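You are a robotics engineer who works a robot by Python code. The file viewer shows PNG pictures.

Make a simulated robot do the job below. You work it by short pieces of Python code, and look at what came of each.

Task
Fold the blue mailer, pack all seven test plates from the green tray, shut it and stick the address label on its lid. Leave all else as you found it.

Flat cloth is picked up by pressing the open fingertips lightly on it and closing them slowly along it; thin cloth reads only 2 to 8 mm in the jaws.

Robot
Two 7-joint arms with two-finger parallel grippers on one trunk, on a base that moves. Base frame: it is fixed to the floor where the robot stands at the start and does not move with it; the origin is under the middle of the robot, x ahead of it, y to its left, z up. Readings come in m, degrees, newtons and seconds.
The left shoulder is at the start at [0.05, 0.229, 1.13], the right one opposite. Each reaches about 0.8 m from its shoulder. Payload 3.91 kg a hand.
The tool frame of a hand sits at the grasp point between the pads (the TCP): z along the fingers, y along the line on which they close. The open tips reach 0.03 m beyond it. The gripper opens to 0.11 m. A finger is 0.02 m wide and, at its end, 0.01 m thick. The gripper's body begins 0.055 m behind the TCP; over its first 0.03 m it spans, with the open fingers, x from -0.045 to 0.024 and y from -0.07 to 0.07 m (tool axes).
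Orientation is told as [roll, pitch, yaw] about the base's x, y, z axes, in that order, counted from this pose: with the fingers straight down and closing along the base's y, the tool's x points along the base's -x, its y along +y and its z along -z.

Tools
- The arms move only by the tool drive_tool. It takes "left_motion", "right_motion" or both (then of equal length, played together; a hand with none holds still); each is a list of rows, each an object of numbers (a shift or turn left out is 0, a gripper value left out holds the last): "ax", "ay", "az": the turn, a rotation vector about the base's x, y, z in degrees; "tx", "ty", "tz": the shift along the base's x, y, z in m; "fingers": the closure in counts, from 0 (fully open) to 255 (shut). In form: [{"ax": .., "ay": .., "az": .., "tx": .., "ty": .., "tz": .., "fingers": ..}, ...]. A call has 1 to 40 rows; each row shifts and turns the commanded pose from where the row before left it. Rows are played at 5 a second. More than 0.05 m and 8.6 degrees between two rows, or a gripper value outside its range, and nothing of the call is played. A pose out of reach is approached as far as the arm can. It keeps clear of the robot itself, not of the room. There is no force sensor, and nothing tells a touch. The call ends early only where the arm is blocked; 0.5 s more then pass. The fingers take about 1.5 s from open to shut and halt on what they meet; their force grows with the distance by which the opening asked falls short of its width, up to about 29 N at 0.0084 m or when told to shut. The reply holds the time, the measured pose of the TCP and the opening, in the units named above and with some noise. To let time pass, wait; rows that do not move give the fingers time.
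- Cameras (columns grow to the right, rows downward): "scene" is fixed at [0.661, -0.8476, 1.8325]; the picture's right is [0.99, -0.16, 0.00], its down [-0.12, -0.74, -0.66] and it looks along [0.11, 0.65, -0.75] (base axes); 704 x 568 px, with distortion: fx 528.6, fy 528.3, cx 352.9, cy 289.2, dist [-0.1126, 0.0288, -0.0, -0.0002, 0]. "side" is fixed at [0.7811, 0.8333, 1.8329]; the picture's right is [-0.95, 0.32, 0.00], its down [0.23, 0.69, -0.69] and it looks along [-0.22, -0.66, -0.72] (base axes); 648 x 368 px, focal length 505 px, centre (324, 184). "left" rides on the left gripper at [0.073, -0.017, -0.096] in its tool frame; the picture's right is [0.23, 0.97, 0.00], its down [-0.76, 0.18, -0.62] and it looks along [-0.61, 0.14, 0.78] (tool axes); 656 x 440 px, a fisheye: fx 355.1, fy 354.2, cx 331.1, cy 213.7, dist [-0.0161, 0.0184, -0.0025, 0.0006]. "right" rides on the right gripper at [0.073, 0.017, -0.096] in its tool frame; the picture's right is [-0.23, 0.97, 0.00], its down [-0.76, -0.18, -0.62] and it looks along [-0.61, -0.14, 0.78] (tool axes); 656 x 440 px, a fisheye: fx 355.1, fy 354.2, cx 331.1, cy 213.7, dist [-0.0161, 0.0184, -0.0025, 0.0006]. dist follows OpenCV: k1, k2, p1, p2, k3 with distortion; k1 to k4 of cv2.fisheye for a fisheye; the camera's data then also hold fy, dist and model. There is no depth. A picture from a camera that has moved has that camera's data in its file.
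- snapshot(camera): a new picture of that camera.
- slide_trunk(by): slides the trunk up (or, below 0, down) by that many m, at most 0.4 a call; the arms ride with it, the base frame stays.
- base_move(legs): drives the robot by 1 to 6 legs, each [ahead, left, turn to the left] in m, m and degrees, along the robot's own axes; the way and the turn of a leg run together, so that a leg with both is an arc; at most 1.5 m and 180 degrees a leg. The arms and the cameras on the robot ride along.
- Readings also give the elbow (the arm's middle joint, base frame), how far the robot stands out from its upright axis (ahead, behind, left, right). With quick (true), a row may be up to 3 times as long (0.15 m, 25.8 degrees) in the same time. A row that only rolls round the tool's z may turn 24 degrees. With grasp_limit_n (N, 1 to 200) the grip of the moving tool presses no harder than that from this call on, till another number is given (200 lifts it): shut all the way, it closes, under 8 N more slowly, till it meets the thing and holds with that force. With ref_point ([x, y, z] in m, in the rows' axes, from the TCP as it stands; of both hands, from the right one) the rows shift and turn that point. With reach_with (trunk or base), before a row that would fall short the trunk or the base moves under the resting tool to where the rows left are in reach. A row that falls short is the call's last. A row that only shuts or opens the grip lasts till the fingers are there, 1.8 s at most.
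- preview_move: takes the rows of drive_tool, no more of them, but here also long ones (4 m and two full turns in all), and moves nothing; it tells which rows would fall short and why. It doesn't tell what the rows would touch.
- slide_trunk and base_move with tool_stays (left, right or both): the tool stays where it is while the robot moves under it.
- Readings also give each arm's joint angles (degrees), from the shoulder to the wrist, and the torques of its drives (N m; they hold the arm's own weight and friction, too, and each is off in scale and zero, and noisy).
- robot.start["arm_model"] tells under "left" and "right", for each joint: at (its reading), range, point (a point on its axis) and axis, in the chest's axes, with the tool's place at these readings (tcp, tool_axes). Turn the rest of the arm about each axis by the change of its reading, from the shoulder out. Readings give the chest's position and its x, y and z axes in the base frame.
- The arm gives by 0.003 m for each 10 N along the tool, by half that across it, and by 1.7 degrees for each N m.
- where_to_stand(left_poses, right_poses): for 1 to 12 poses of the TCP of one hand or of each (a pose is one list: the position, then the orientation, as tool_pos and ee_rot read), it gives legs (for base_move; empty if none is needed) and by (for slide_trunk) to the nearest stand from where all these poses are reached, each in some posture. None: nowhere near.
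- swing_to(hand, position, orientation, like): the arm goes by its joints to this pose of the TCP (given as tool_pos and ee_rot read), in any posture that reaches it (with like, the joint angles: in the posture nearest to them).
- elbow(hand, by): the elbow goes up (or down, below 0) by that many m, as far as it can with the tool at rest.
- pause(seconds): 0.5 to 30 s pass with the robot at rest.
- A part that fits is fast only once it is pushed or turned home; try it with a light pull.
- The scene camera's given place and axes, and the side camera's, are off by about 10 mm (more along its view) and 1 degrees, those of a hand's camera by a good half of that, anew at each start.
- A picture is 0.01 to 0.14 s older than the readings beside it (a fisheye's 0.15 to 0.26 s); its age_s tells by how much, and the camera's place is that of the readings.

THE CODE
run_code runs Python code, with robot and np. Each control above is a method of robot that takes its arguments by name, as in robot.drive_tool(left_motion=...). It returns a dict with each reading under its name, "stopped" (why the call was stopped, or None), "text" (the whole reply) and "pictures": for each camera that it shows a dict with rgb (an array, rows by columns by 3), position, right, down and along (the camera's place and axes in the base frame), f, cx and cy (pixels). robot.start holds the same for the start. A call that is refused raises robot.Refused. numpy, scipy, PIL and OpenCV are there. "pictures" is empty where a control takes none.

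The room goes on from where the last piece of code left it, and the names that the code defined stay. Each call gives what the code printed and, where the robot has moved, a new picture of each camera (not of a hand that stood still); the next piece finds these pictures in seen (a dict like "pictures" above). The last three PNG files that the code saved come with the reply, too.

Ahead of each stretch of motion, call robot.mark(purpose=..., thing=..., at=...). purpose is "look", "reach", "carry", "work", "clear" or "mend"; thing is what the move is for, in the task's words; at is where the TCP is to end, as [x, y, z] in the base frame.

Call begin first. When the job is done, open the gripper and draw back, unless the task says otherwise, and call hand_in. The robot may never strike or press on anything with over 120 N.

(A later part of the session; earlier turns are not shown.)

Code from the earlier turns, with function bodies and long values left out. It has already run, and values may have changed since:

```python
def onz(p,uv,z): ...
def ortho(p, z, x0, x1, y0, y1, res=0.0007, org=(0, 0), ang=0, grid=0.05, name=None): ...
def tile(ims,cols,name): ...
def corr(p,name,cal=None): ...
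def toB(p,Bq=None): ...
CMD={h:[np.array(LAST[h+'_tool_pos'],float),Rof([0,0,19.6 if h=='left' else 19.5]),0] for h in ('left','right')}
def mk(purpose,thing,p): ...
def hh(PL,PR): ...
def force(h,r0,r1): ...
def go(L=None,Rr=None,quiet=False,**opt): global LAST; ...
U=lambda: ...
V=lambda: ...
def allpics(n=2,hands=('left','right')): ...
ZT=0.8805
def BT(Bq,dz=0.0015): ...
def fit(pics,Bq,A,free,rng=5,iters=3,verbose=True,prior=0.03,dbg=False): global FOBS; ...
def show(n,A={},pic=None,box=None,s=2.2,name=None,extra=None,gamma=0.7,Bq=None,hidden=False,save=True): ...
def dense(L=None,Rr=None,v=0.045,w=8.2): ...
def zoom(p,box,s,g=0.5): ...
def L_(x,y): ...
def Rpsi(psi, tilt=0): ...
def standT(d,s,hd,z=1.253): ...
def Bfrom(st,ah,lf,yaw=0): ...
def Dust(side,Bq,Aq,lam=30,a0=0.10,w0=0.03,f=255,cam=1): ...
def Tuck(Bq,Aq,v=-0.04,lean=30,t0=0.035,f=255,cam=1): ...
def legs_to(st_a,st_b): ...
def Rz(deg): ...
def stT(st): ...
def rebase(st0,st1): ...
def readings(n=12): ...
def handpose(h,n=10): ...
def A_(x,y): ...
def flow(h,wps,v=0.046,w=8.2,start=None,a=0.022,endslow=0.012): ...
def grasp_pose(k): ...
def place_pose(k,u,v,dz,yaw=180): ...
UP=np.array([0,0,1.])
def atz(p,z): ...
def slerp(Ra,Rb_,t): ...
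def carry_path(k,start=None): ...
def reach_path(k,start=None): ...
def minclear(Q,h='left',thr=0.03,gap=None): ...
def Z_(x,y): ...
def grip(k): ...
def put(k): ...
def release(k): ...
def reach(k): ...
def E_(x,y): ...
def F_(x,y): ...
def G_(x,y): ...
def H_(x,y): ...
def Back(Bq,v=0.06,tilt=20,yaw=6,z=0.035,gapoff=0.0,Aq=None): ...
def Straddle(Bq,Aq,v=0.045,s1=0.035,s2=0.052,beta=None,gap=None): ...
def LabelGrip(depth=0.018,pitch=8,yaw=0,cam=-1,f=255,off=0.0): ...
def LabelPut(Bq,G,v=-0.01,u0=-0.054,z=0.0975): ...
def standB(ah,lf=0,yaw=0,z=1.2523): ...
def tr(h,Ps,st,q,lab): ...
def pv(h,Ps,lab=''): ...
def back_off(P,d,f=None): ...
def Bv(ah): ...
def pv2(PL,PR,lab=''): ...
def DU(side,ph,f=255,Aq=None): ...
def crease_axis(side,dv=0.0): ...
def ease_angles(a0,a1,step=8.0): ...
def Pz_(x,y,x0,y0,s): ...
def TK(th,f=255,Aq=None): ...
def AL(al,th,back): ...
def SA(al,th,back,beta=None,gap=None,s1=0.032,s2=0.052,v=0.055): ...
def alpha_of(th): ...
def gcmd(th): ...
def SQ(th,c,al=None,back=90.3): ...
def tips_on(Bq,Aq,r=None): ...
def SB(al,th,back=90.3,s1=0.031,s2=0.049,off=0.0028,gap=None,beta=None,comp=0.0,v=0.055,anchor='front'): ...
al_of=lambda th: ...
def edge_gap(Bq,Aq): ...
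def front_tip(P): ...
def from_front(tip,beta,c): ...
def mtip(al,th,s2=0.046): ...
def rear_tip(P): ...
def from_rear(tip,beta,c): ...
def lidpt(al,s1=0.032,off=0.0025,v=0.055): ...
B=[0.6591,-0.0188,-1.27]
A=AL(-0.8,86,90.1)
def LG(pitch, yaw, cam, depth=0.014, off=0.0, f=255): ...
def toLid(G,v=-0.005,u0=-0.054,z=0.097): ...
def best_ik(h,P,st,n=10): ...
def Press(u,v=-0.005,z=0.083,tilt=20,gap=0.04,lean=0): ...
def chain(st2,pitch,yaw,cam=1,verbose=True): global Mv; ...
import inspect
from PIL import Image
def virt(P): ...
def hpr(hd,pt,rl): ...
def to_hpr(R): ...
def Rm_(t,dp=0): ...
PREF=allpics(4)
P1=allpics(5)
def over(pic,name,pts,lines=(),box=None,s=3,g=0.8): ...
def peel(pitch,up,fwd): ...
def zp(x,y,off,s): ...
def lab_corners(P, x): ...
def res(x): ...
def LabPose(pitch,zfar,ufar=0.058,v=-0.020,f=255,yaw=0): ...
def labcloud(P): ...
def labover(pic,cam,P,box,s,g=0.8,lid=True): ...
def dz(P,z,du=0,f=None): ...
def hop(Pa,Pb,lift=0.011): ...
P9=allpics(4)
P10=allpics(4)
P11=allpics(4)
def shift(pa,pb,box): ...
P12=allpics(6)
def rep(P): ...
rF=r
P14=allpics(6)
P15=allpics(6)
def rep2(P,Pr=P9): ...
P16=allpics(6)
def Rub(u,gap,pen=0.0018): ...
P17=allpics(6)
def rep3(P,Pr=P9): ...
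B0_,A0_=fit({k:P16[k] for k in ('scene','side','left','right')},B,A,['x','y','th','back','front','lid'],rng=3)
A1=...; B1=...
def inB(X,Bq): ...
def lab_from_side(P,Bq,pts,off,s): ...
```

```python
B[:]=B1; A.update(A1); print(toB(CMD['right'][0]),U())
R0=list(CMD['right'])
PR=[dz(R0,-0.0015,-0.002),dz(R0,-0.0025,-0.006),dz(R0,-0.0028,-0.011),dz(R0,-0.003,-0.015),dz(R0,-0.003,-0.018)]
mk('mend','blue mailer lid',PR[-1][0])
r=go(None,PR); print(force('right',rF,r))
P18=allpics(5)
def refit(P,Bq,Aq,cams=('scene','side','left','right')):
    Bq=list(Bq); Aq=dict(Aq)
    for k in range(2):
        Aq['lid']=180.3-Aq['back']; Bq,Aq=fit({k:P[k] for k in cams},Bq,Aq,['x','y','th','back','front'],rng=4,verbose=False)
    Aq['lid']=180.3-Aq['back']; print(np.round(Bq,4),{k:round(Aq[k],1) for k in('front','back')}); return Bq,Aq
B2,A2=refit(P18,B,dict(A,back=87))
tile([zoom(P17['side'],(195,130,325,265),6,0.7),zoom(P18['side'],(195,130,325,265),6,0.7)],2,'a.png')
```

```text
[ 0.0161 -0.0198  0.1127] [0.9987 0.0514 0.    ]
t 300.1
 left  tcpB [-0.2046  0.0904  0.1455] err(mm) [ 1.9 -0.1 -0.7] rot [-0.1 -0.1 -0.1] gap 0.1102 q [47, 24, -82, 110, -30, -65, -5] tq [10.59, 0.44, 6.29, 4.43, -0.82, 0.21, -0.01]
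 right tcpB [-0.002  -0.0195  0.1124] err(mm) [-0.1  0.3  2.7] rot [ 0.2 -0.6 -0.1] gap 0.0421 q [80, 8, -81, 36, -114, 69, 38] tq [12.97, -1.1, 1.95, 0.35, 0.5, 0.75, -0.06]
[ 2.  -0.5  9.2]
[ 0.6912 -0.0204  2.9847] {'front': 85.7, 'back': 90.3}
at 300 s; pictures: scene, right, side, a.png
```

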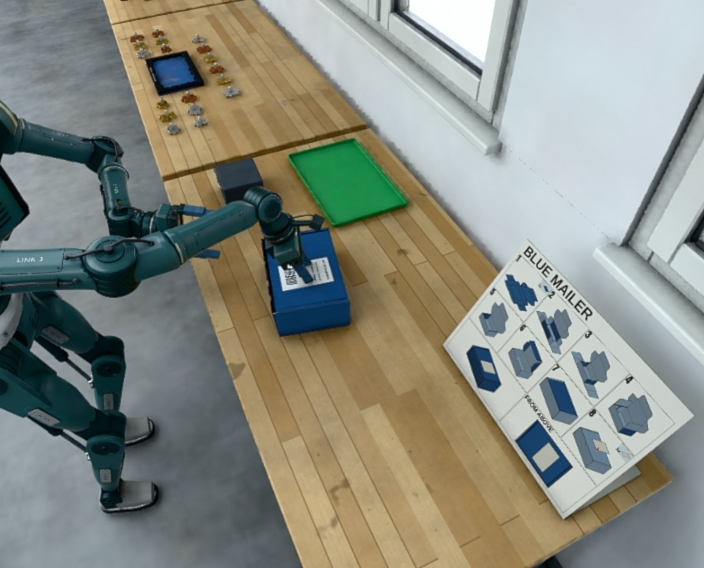

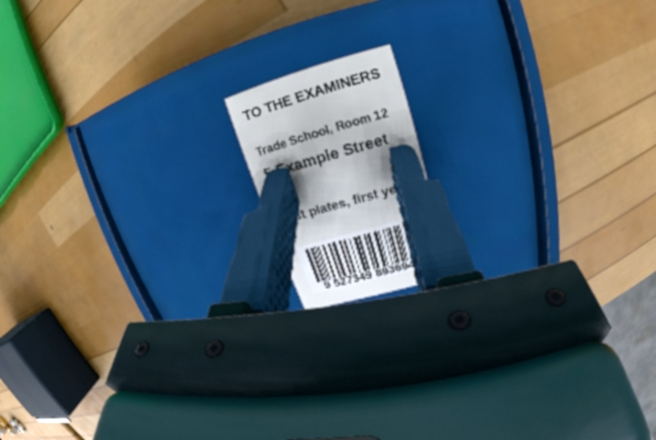

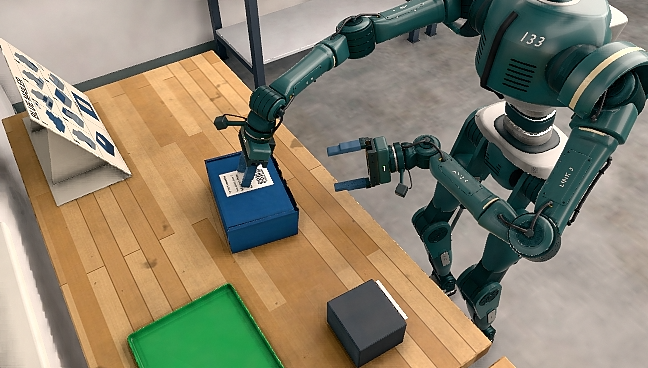

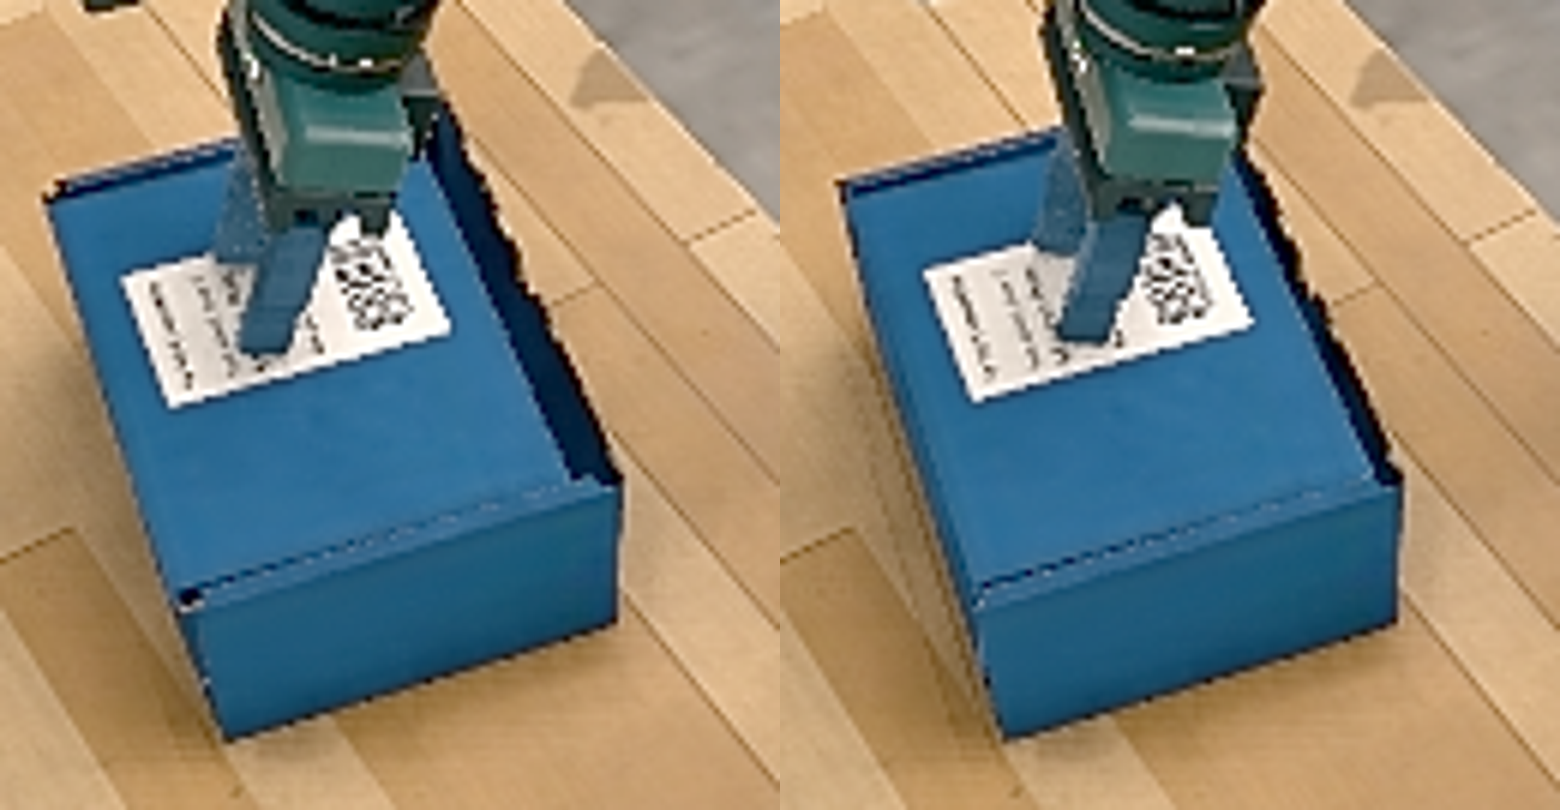

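```python
def orthoB(P,cam,Bq,z=0.082,res=0.0004):
    return np.array(ortho(corr(P[cam],cam),ZT+z,-0.1,0.11,-0.13,0.13,res=res,org=(Bq[0],Bq[1]),ang=Bq[2],grid=0)).astype(np.float32)
def edges(P,cam,Bq,res=0.0004):
    im=orthoB(P,cam,Bq); us=np.arange(0.11,-0.1,-res); vs=np.arange(0.13,-0.13,-res); Rr=im[...,0]
    def cross(prof,ax,lo,hi,rise):
        m=(ax>lo)&(ax<hi); a=ax[m]; p=prof[m]; mid=(p[:8].mean()+p[-8:].mean())/2; s=(p-mid); i=np.where(s[:-1]*s[1:]<0)[0]
        if len(i)==0: return np.nan
        i=i[0]; return a[i]+(a[i+1]-a[i])*s[i]/(s[i]-s[i+1])
    prof=Rr[:,(vs>-0.035)&(vs<-0.005)].mean(1)
    far=cross(prof,us,0.050,0.076,1); hinge=cross(prof,us,0.0735,0.105,-1)
    return far,hinge
for nm,P,Bq in (('P9',P9,B0_),('P14',P14,B0_),('P16',P16,B0_),('P17',P17,B2),('P18',P18,B2)):
    o=[]
    for cam in ('side','scene','right'):
        f,h=edges(P,cam,Bq); o.append(f'{cam}: far {f*1000:.1f} hinge {h*1000:.1f} margin {(h-f)*1000:.1f}')
    print(nm,' | '.join(o))
tile([Image.fromarray(orthoB(P,'right',Bq).astype(np.uint8)) for P,Bq in ((P16,B0_),(P17,B2),(P18,B2))],3,'a.png')
```

```text
P9 side: far 56.6 hinge 81.5 margin 24.9 | scene: far 56.8 hinge 78.8 margin 22.0 | right: far 55.7 hinge 90.0 margin 34.3
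P14 side: far 59.1 hinge 81.7 margin 22.6 | scene: far 59.5 hinge 80.6 margin 21.1 | right: far 58.9 hinge nan margin nan
P16 side: far 57.1 hinge 81.5 margin 24.4 | scene: far 57.4 hinge 79.1 margin 21.7 | right: far 57.1 hinge 85.4 margin 28.3
P17 side: far 66.4 hinge 88.3 margin 21.9 | scene: far 66.8 hinge 87.3 margin 20.6 | right: far 66.0 hinge 86.4 margin 20.3
P18 side: far 57.2 hinge 85.0 margin 27.8 | scene: far 57.7 hinge 78.5 margin 20.8 | right: far 55.7 hinge 93.3 margin 37.6
at 300 s; pictures: a.png
```

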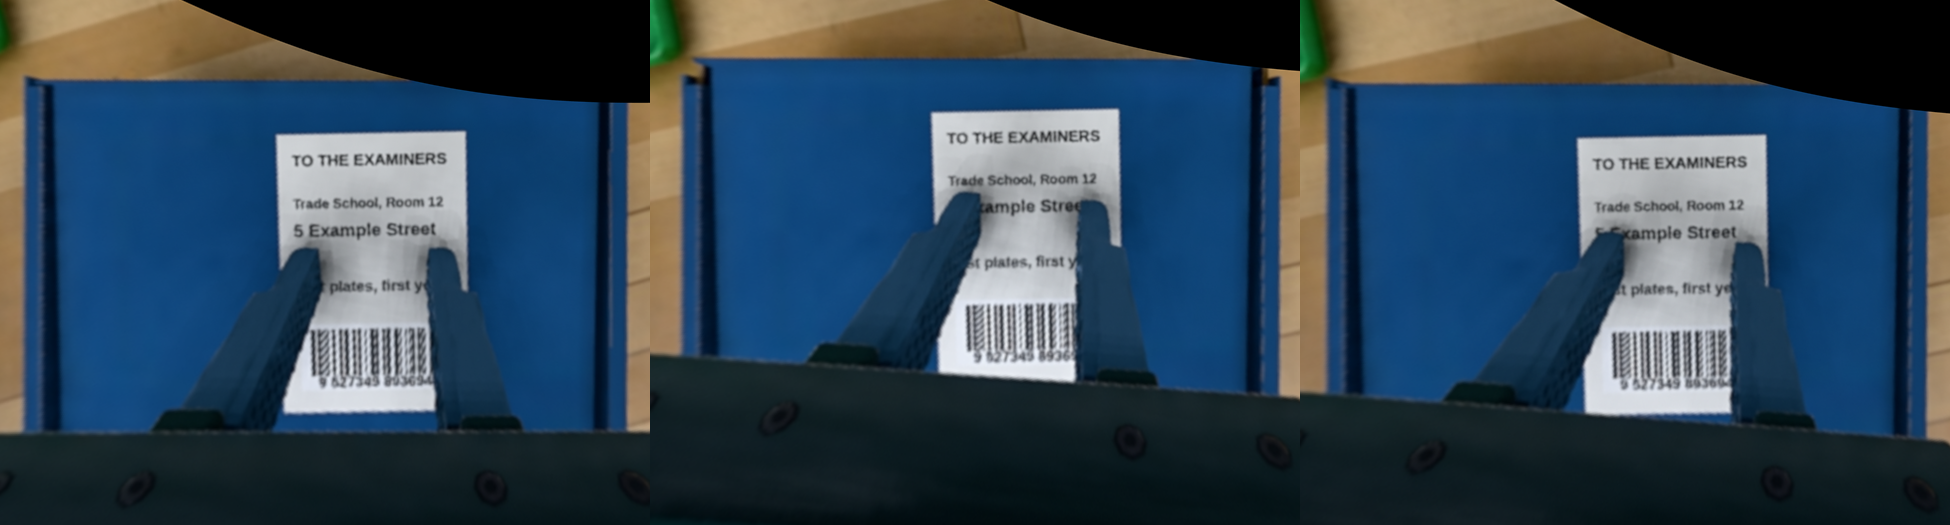

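```python
from scipy.ndimage import gaussian_filter1d
def edges2(P,cam,Bq,res=0.0002):
    im=orthoB(P,cam,Bq,res=res); us=np.arange(0.11,-0.1,-res); vs=np.arange(0.13,-0.13,-res)
    def peak(prof,lo,hi,sg):
        g=gaussian_filter1d(prof,3,order=1)*sg; m=np.where((us>lo)&(us<hi))[0]; i=m[np.argmax(g[m])]; w=np.maximum(g[i-10:i+11]-0.4*g[i],0); return (us[i-10:i+11]*w).sum()/w.sum()
    sel=(vs>-0.005)&(vs<0.014)
    far=peak(im[:,sel,0].mean(1),0.05,0.074,1)
    hinge=peak((im[:,sel,2]-im[:,sel,0]).mean(1),0.072,0.095,1)
    return far,hinge
for nm,P,Bq in (('P9',P9,B0_),('P10',P10,B0_),('P11',P11,B0_),('P12',P12,B0_),('P14',P14,B0_),('P15',P15,B0_),('P16',P16,B0_),('P17',P17,B2),('P18',P18,B2)):
    o=[]
    for cam in ('side','scene')+(('right',) if nm in('P9','P15','P16','P17','P18') else ()):
        f,h=edges2(P,cam,Bq); o.append(f'{cam}: far {f*1000:.1f} hinge {h*1000:.1f} margin {(h-f)*1000:.1f}')
    print(nm,' | '.join(o))
```

```text
P9 side: far 56.1 hinge 80.5 margin 24.4 | scene: far 56.3 hinge 77.7 margin 21.4 | right: far 55.2 hinge 76.3 margin 21.1
P10 side: far 56.2 hinge 80.5 margin 24.2 | scene: far 56.4 hinge 77.7 margin 21.3
P11 side: far 57.4 hinge 80.8 margin 23.4 | scene: far 57.4 hinge 78.5 margin 21.0
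P12 side: far 58.5 hinge 81.0 margin 22.5 | scene: far 58.8 hinge 79.9 margin 21.2
P14 side: far 58.5 hinge 81.0 margin 22.5 | scene: far 58.8 hinge 79.8 margin 21.0
P15 side: far 58.5 hinge 81.0 margin 22.5 | scene: far 58.8 hinge 79.8 margin 21.0 | right: far 58.6 hinge 79.9 margin 21.3
P16 side: far 56.5 hinge 80.7 margin 24.2 | scene: far 56.8 hinge 78.0 margin 21.2 | right: far 56.7 hinge 77.9 margin 21.3
P17 side: far 65.9 hinge 87.7 margin 21.9 | scene: far 66.1 hinge 87.0 margin 20.9 | right: far 65.5 hinge 86.7 margin 21.2
P18 side: far 56.8 hinge 84.0 margin 27.3 | scene: far 57.0 hinge 78.3 margin 21.4 | right: far 55.3 hinge 76.5 margin 21.3
at 300 s; pictures: none, as the robot has not moved
```

```python
B[:]=B2; A.update(A2)
R0=list(CMD['right'])
Rend=[R0[0]-U()*0.11-V()*0.09+UP*0.115,R0[1],0]
PR=[dz(R0,0.003),dz(R0,0.009)]
PR+=flow('right',[(R0[0]+UP*0.05-U()*0.01-V()*0.008,R0[1],110,0.03),(Rend[0],Rend[1],0,0)],v=0.035,start=PR[-1])
print(len(PR),min(hh(CMD['left'],p)[1] for p in PR),minclear(PR[3:],'right',0.03))
t=pv2([CMD['left']],PR,'away'); assert t.startswith('every')
mk('clear','blue mailer',Rend[0])
r=go(*dense(None,PR))
P19=allpics(6)
B3,A3=refit(P19,B,A)
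for cam in('scene','right'):
    f,h=edges2(P19,cam,B3); print(cam,round(f,4),round(h,4),round(h-f,4))
tile([zoom(PREF['side'],(195,130,325,265),6,0.7),zoom(P19['side'],(195,130,325,265),6,0.7)],2,'a.png')
tile([zoom(P1['scene'],(235,215,365,345),6,0.6),zoom(P19['scene'],(235,215,365,345),6,0.6)],2,'b.png')
zoom(P19['left'],(120,0,400,260),4,0.6).save('c.png')
```

```text
9 0.1 {}
away 9 every row is in reach
t 302.3
 left  tcpB [-0.205   0.0917  0.1455] err(mm) [ 3.   1.4 -0.7] rot [-0.1 -0.1 -0.1] gap 0.1102 q [47, 24, -82, 110, -30, -65, -5] tq [10.46, 0.09, 6.24, 4.48, -0.83, 0.22, -0.02]
 right tcpB [-0.1144 -0.111   0.2238] err(mm) [-1.  -0.8 -0.9] rot [ 0.4 -0.  -0.3] gap 0.1097 q [85, 41, -77, 88, -110, 88, 54] tq [15.9, -0.28, 6.03, 0.11, -0.2, -0.06, -0.07]
[ 0.6915 -0.0205  2.9326] {'front': 85.7, 'back': 90.2}
scene 0.0566 0.0781 0.0215
code199:5: RuntimeWarning: invalid value encountered in scalar divide
  g=gaussian_filter1d(prof,3,order=1)*sg; m=np.where((us>lo)&(us<hi))[0]; i=m[np.argmax(g[m])]; w=np.maximum(g[i-10:i+11]-0.4*g[i],0); return (us[i-10:i+11]*w).sum()/w.sum()
right 0.0564 nan nan
at 302 s; pictures: scene, right, side, a.png, b.png, c.png
```

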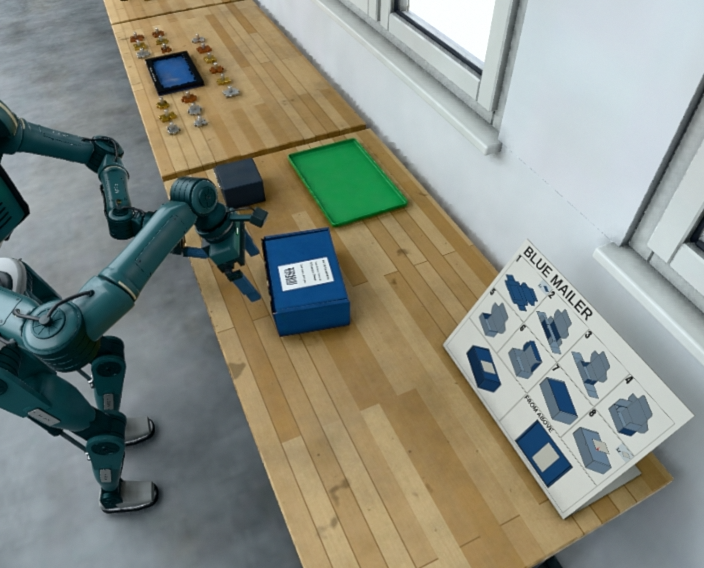

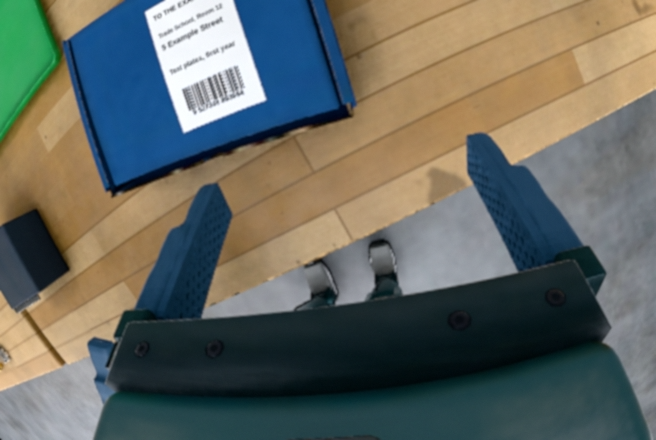

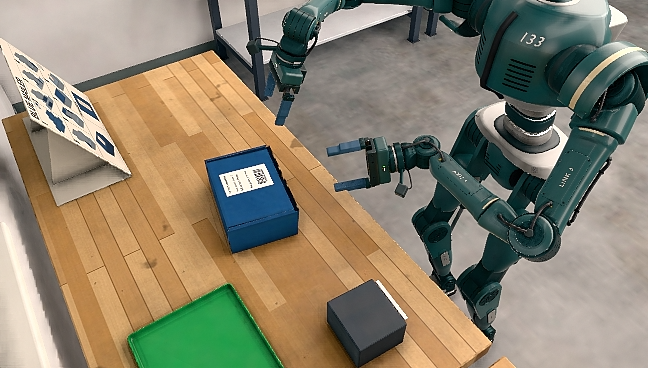

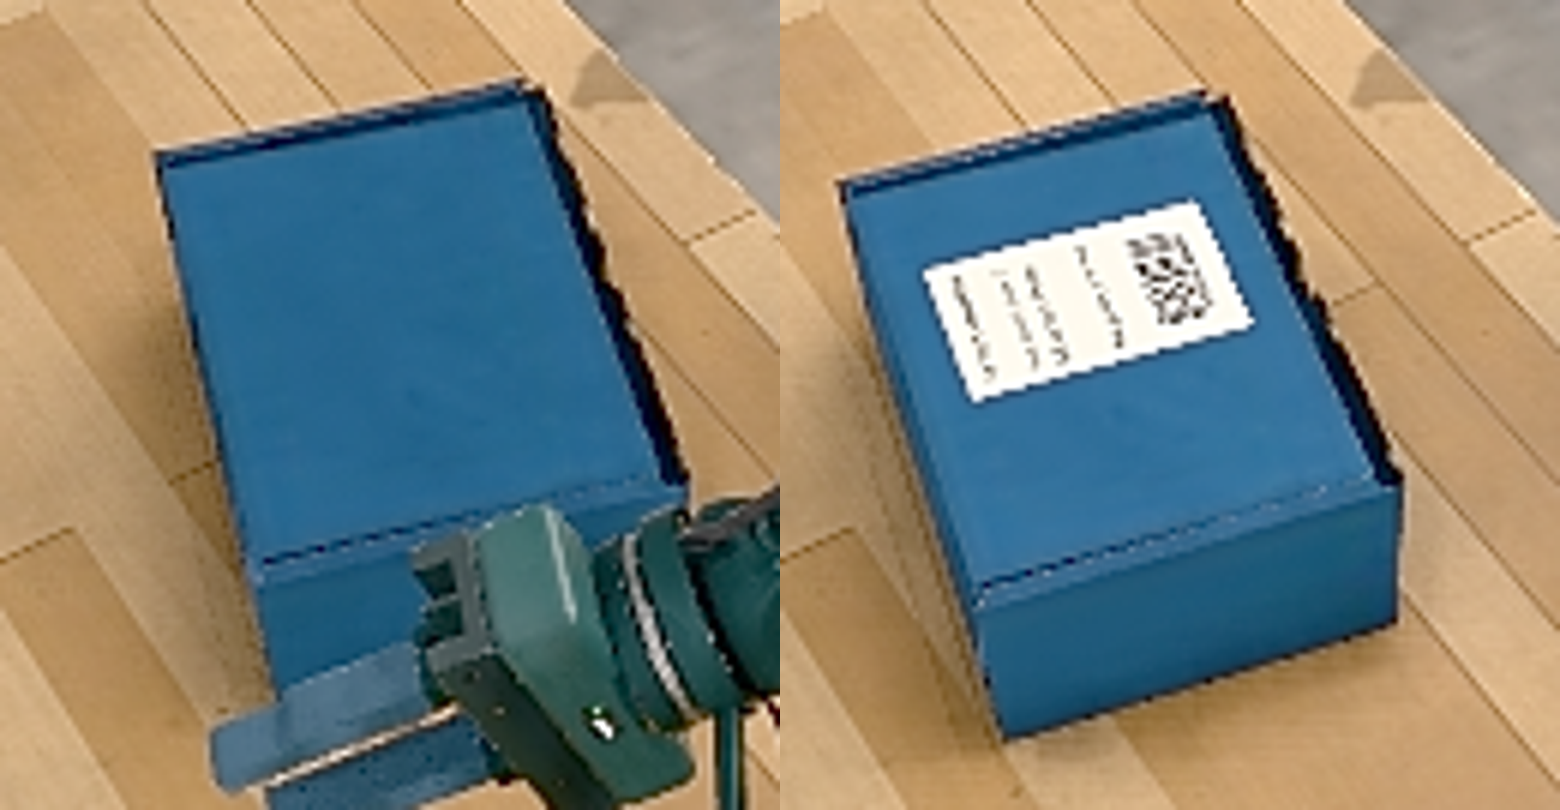

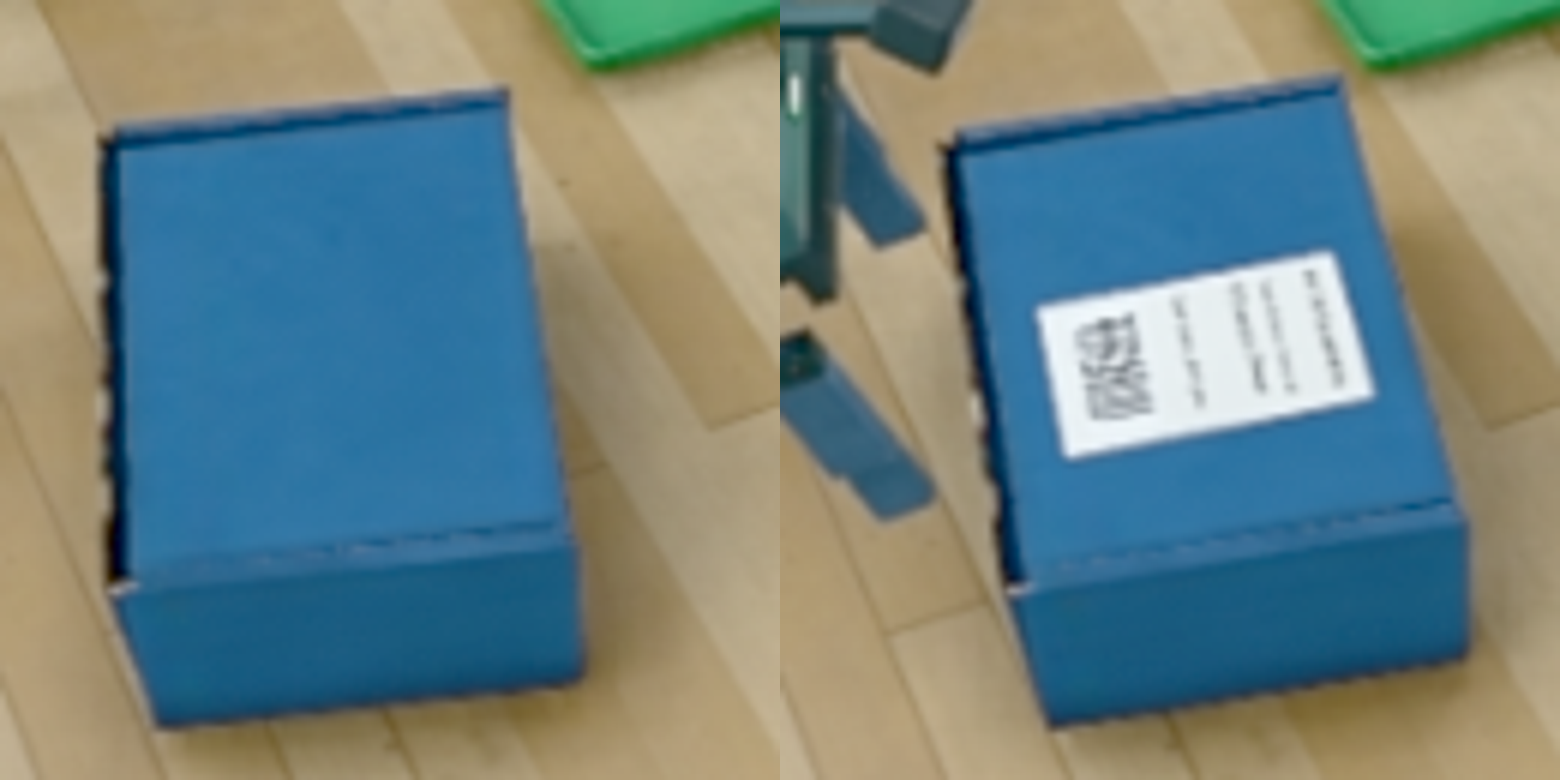

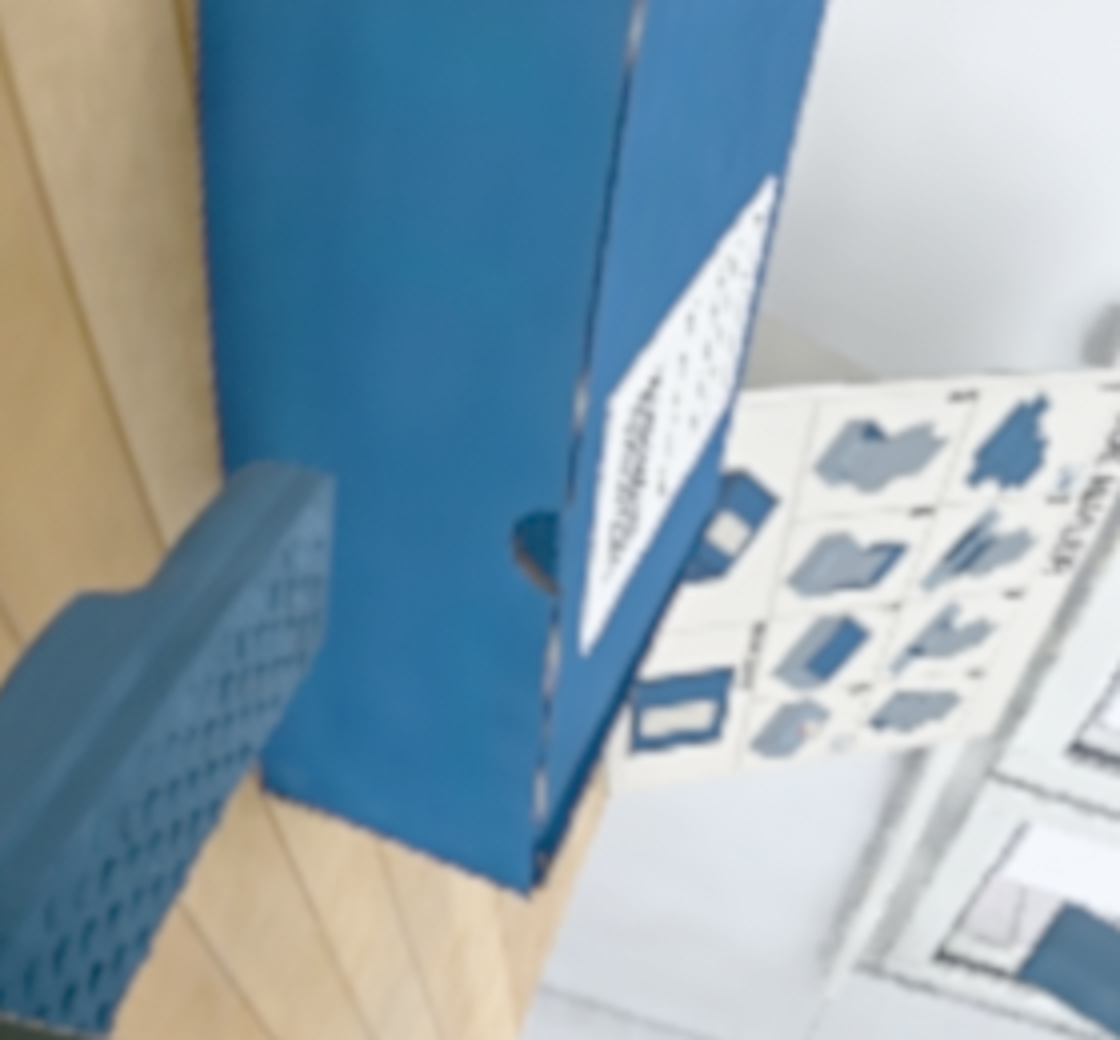

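```python
r=robot.pause(seconds=2.0); LAST=r
P20=allpics(5)
B4,A4=refit(P20,B3,A3)
print('lid+label since release',shift(P19['left'],P20['left'],(240,40,320,170)),shift(P19['side'],P20['side'],(215,160,280,205)))
S0=robot.start['pictures']
for nm,cam,bx in (('dispenser','side',(322,310,412,368)),('sign','scene',(445,240,690,515)),('tray corner','scene',(385,185,415,220)),('puzzle','scene',(130,25,245,135))):
    try: print(nm,shift(S0[cam],P20[cam],bx))
    except Exception as e: print(nm,'no match')
tile([Image.fromarray(S0['scene']['rgb']),Image.fromarray(P20['scene']['rgb'])],2,'a.png')
tile([Image.fromarray(S0['side']['rgb']),Image.fromarray(P20['side']['rgb'])],2,'b.png')
print(r['left_finger_gap'],r['right_finger_gap'],minclear([CMD['left']],'left',0.2).get('front'),minclear([CMD['right']],'right',0.2).get('front'))
```

```text
[ 0.6916 -0.0201  2.8965] {'front': 85.5, 'back': 90.3}
lid+label since release (array([0.04, 0.12]), 0.999) (array([ 0., -0.]), 1.0)
dispenser (array([-0.2 , -0.44]), 0.604)
sign (array([0.01, 0.  ]), 0.991)
tray corner (array([0.39, 0.1 ]), 0.976)
puzzle (array([-0.03, -0.03]), 0.999)
0.1102 0.1097 (99, 'f-') (112, 'f-')
at 304 s; pictures: scene, side, a.png, b.png
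```

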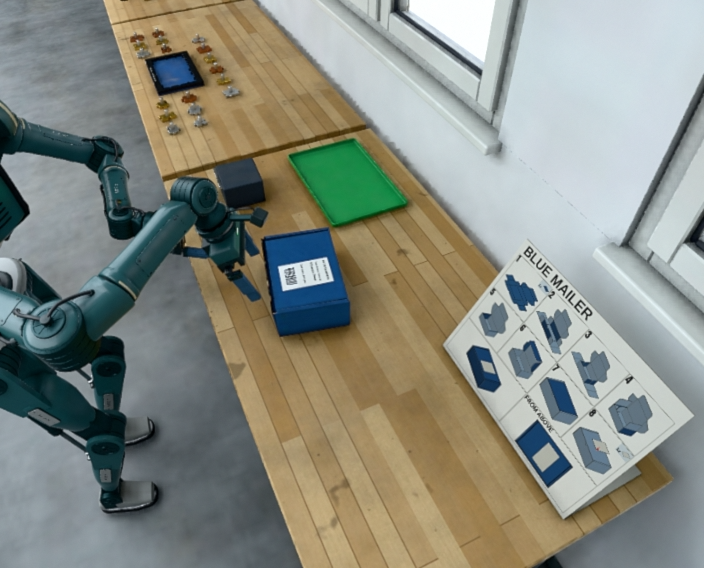

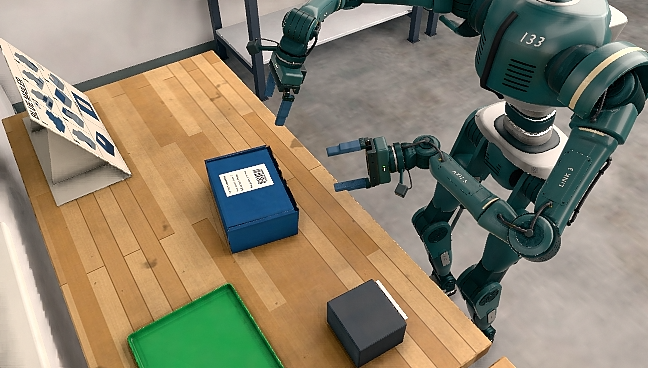

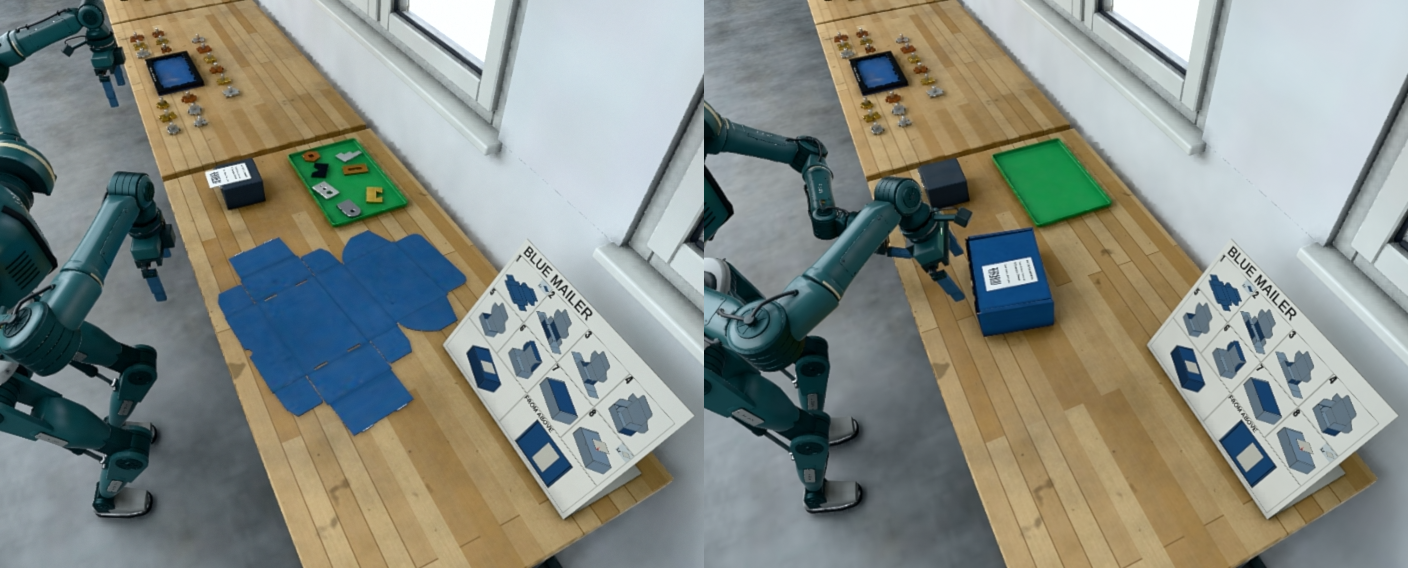

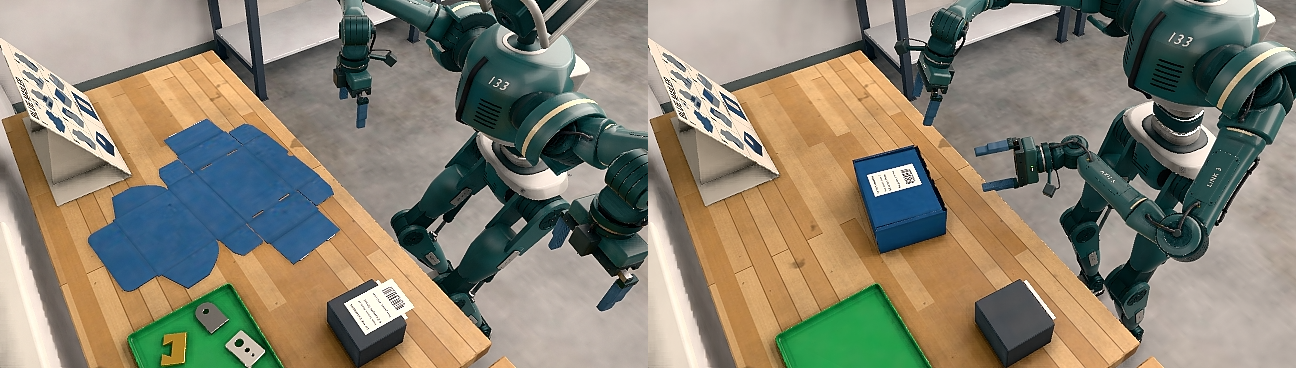

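Request:
hand_in()

```text
Handed in.
```

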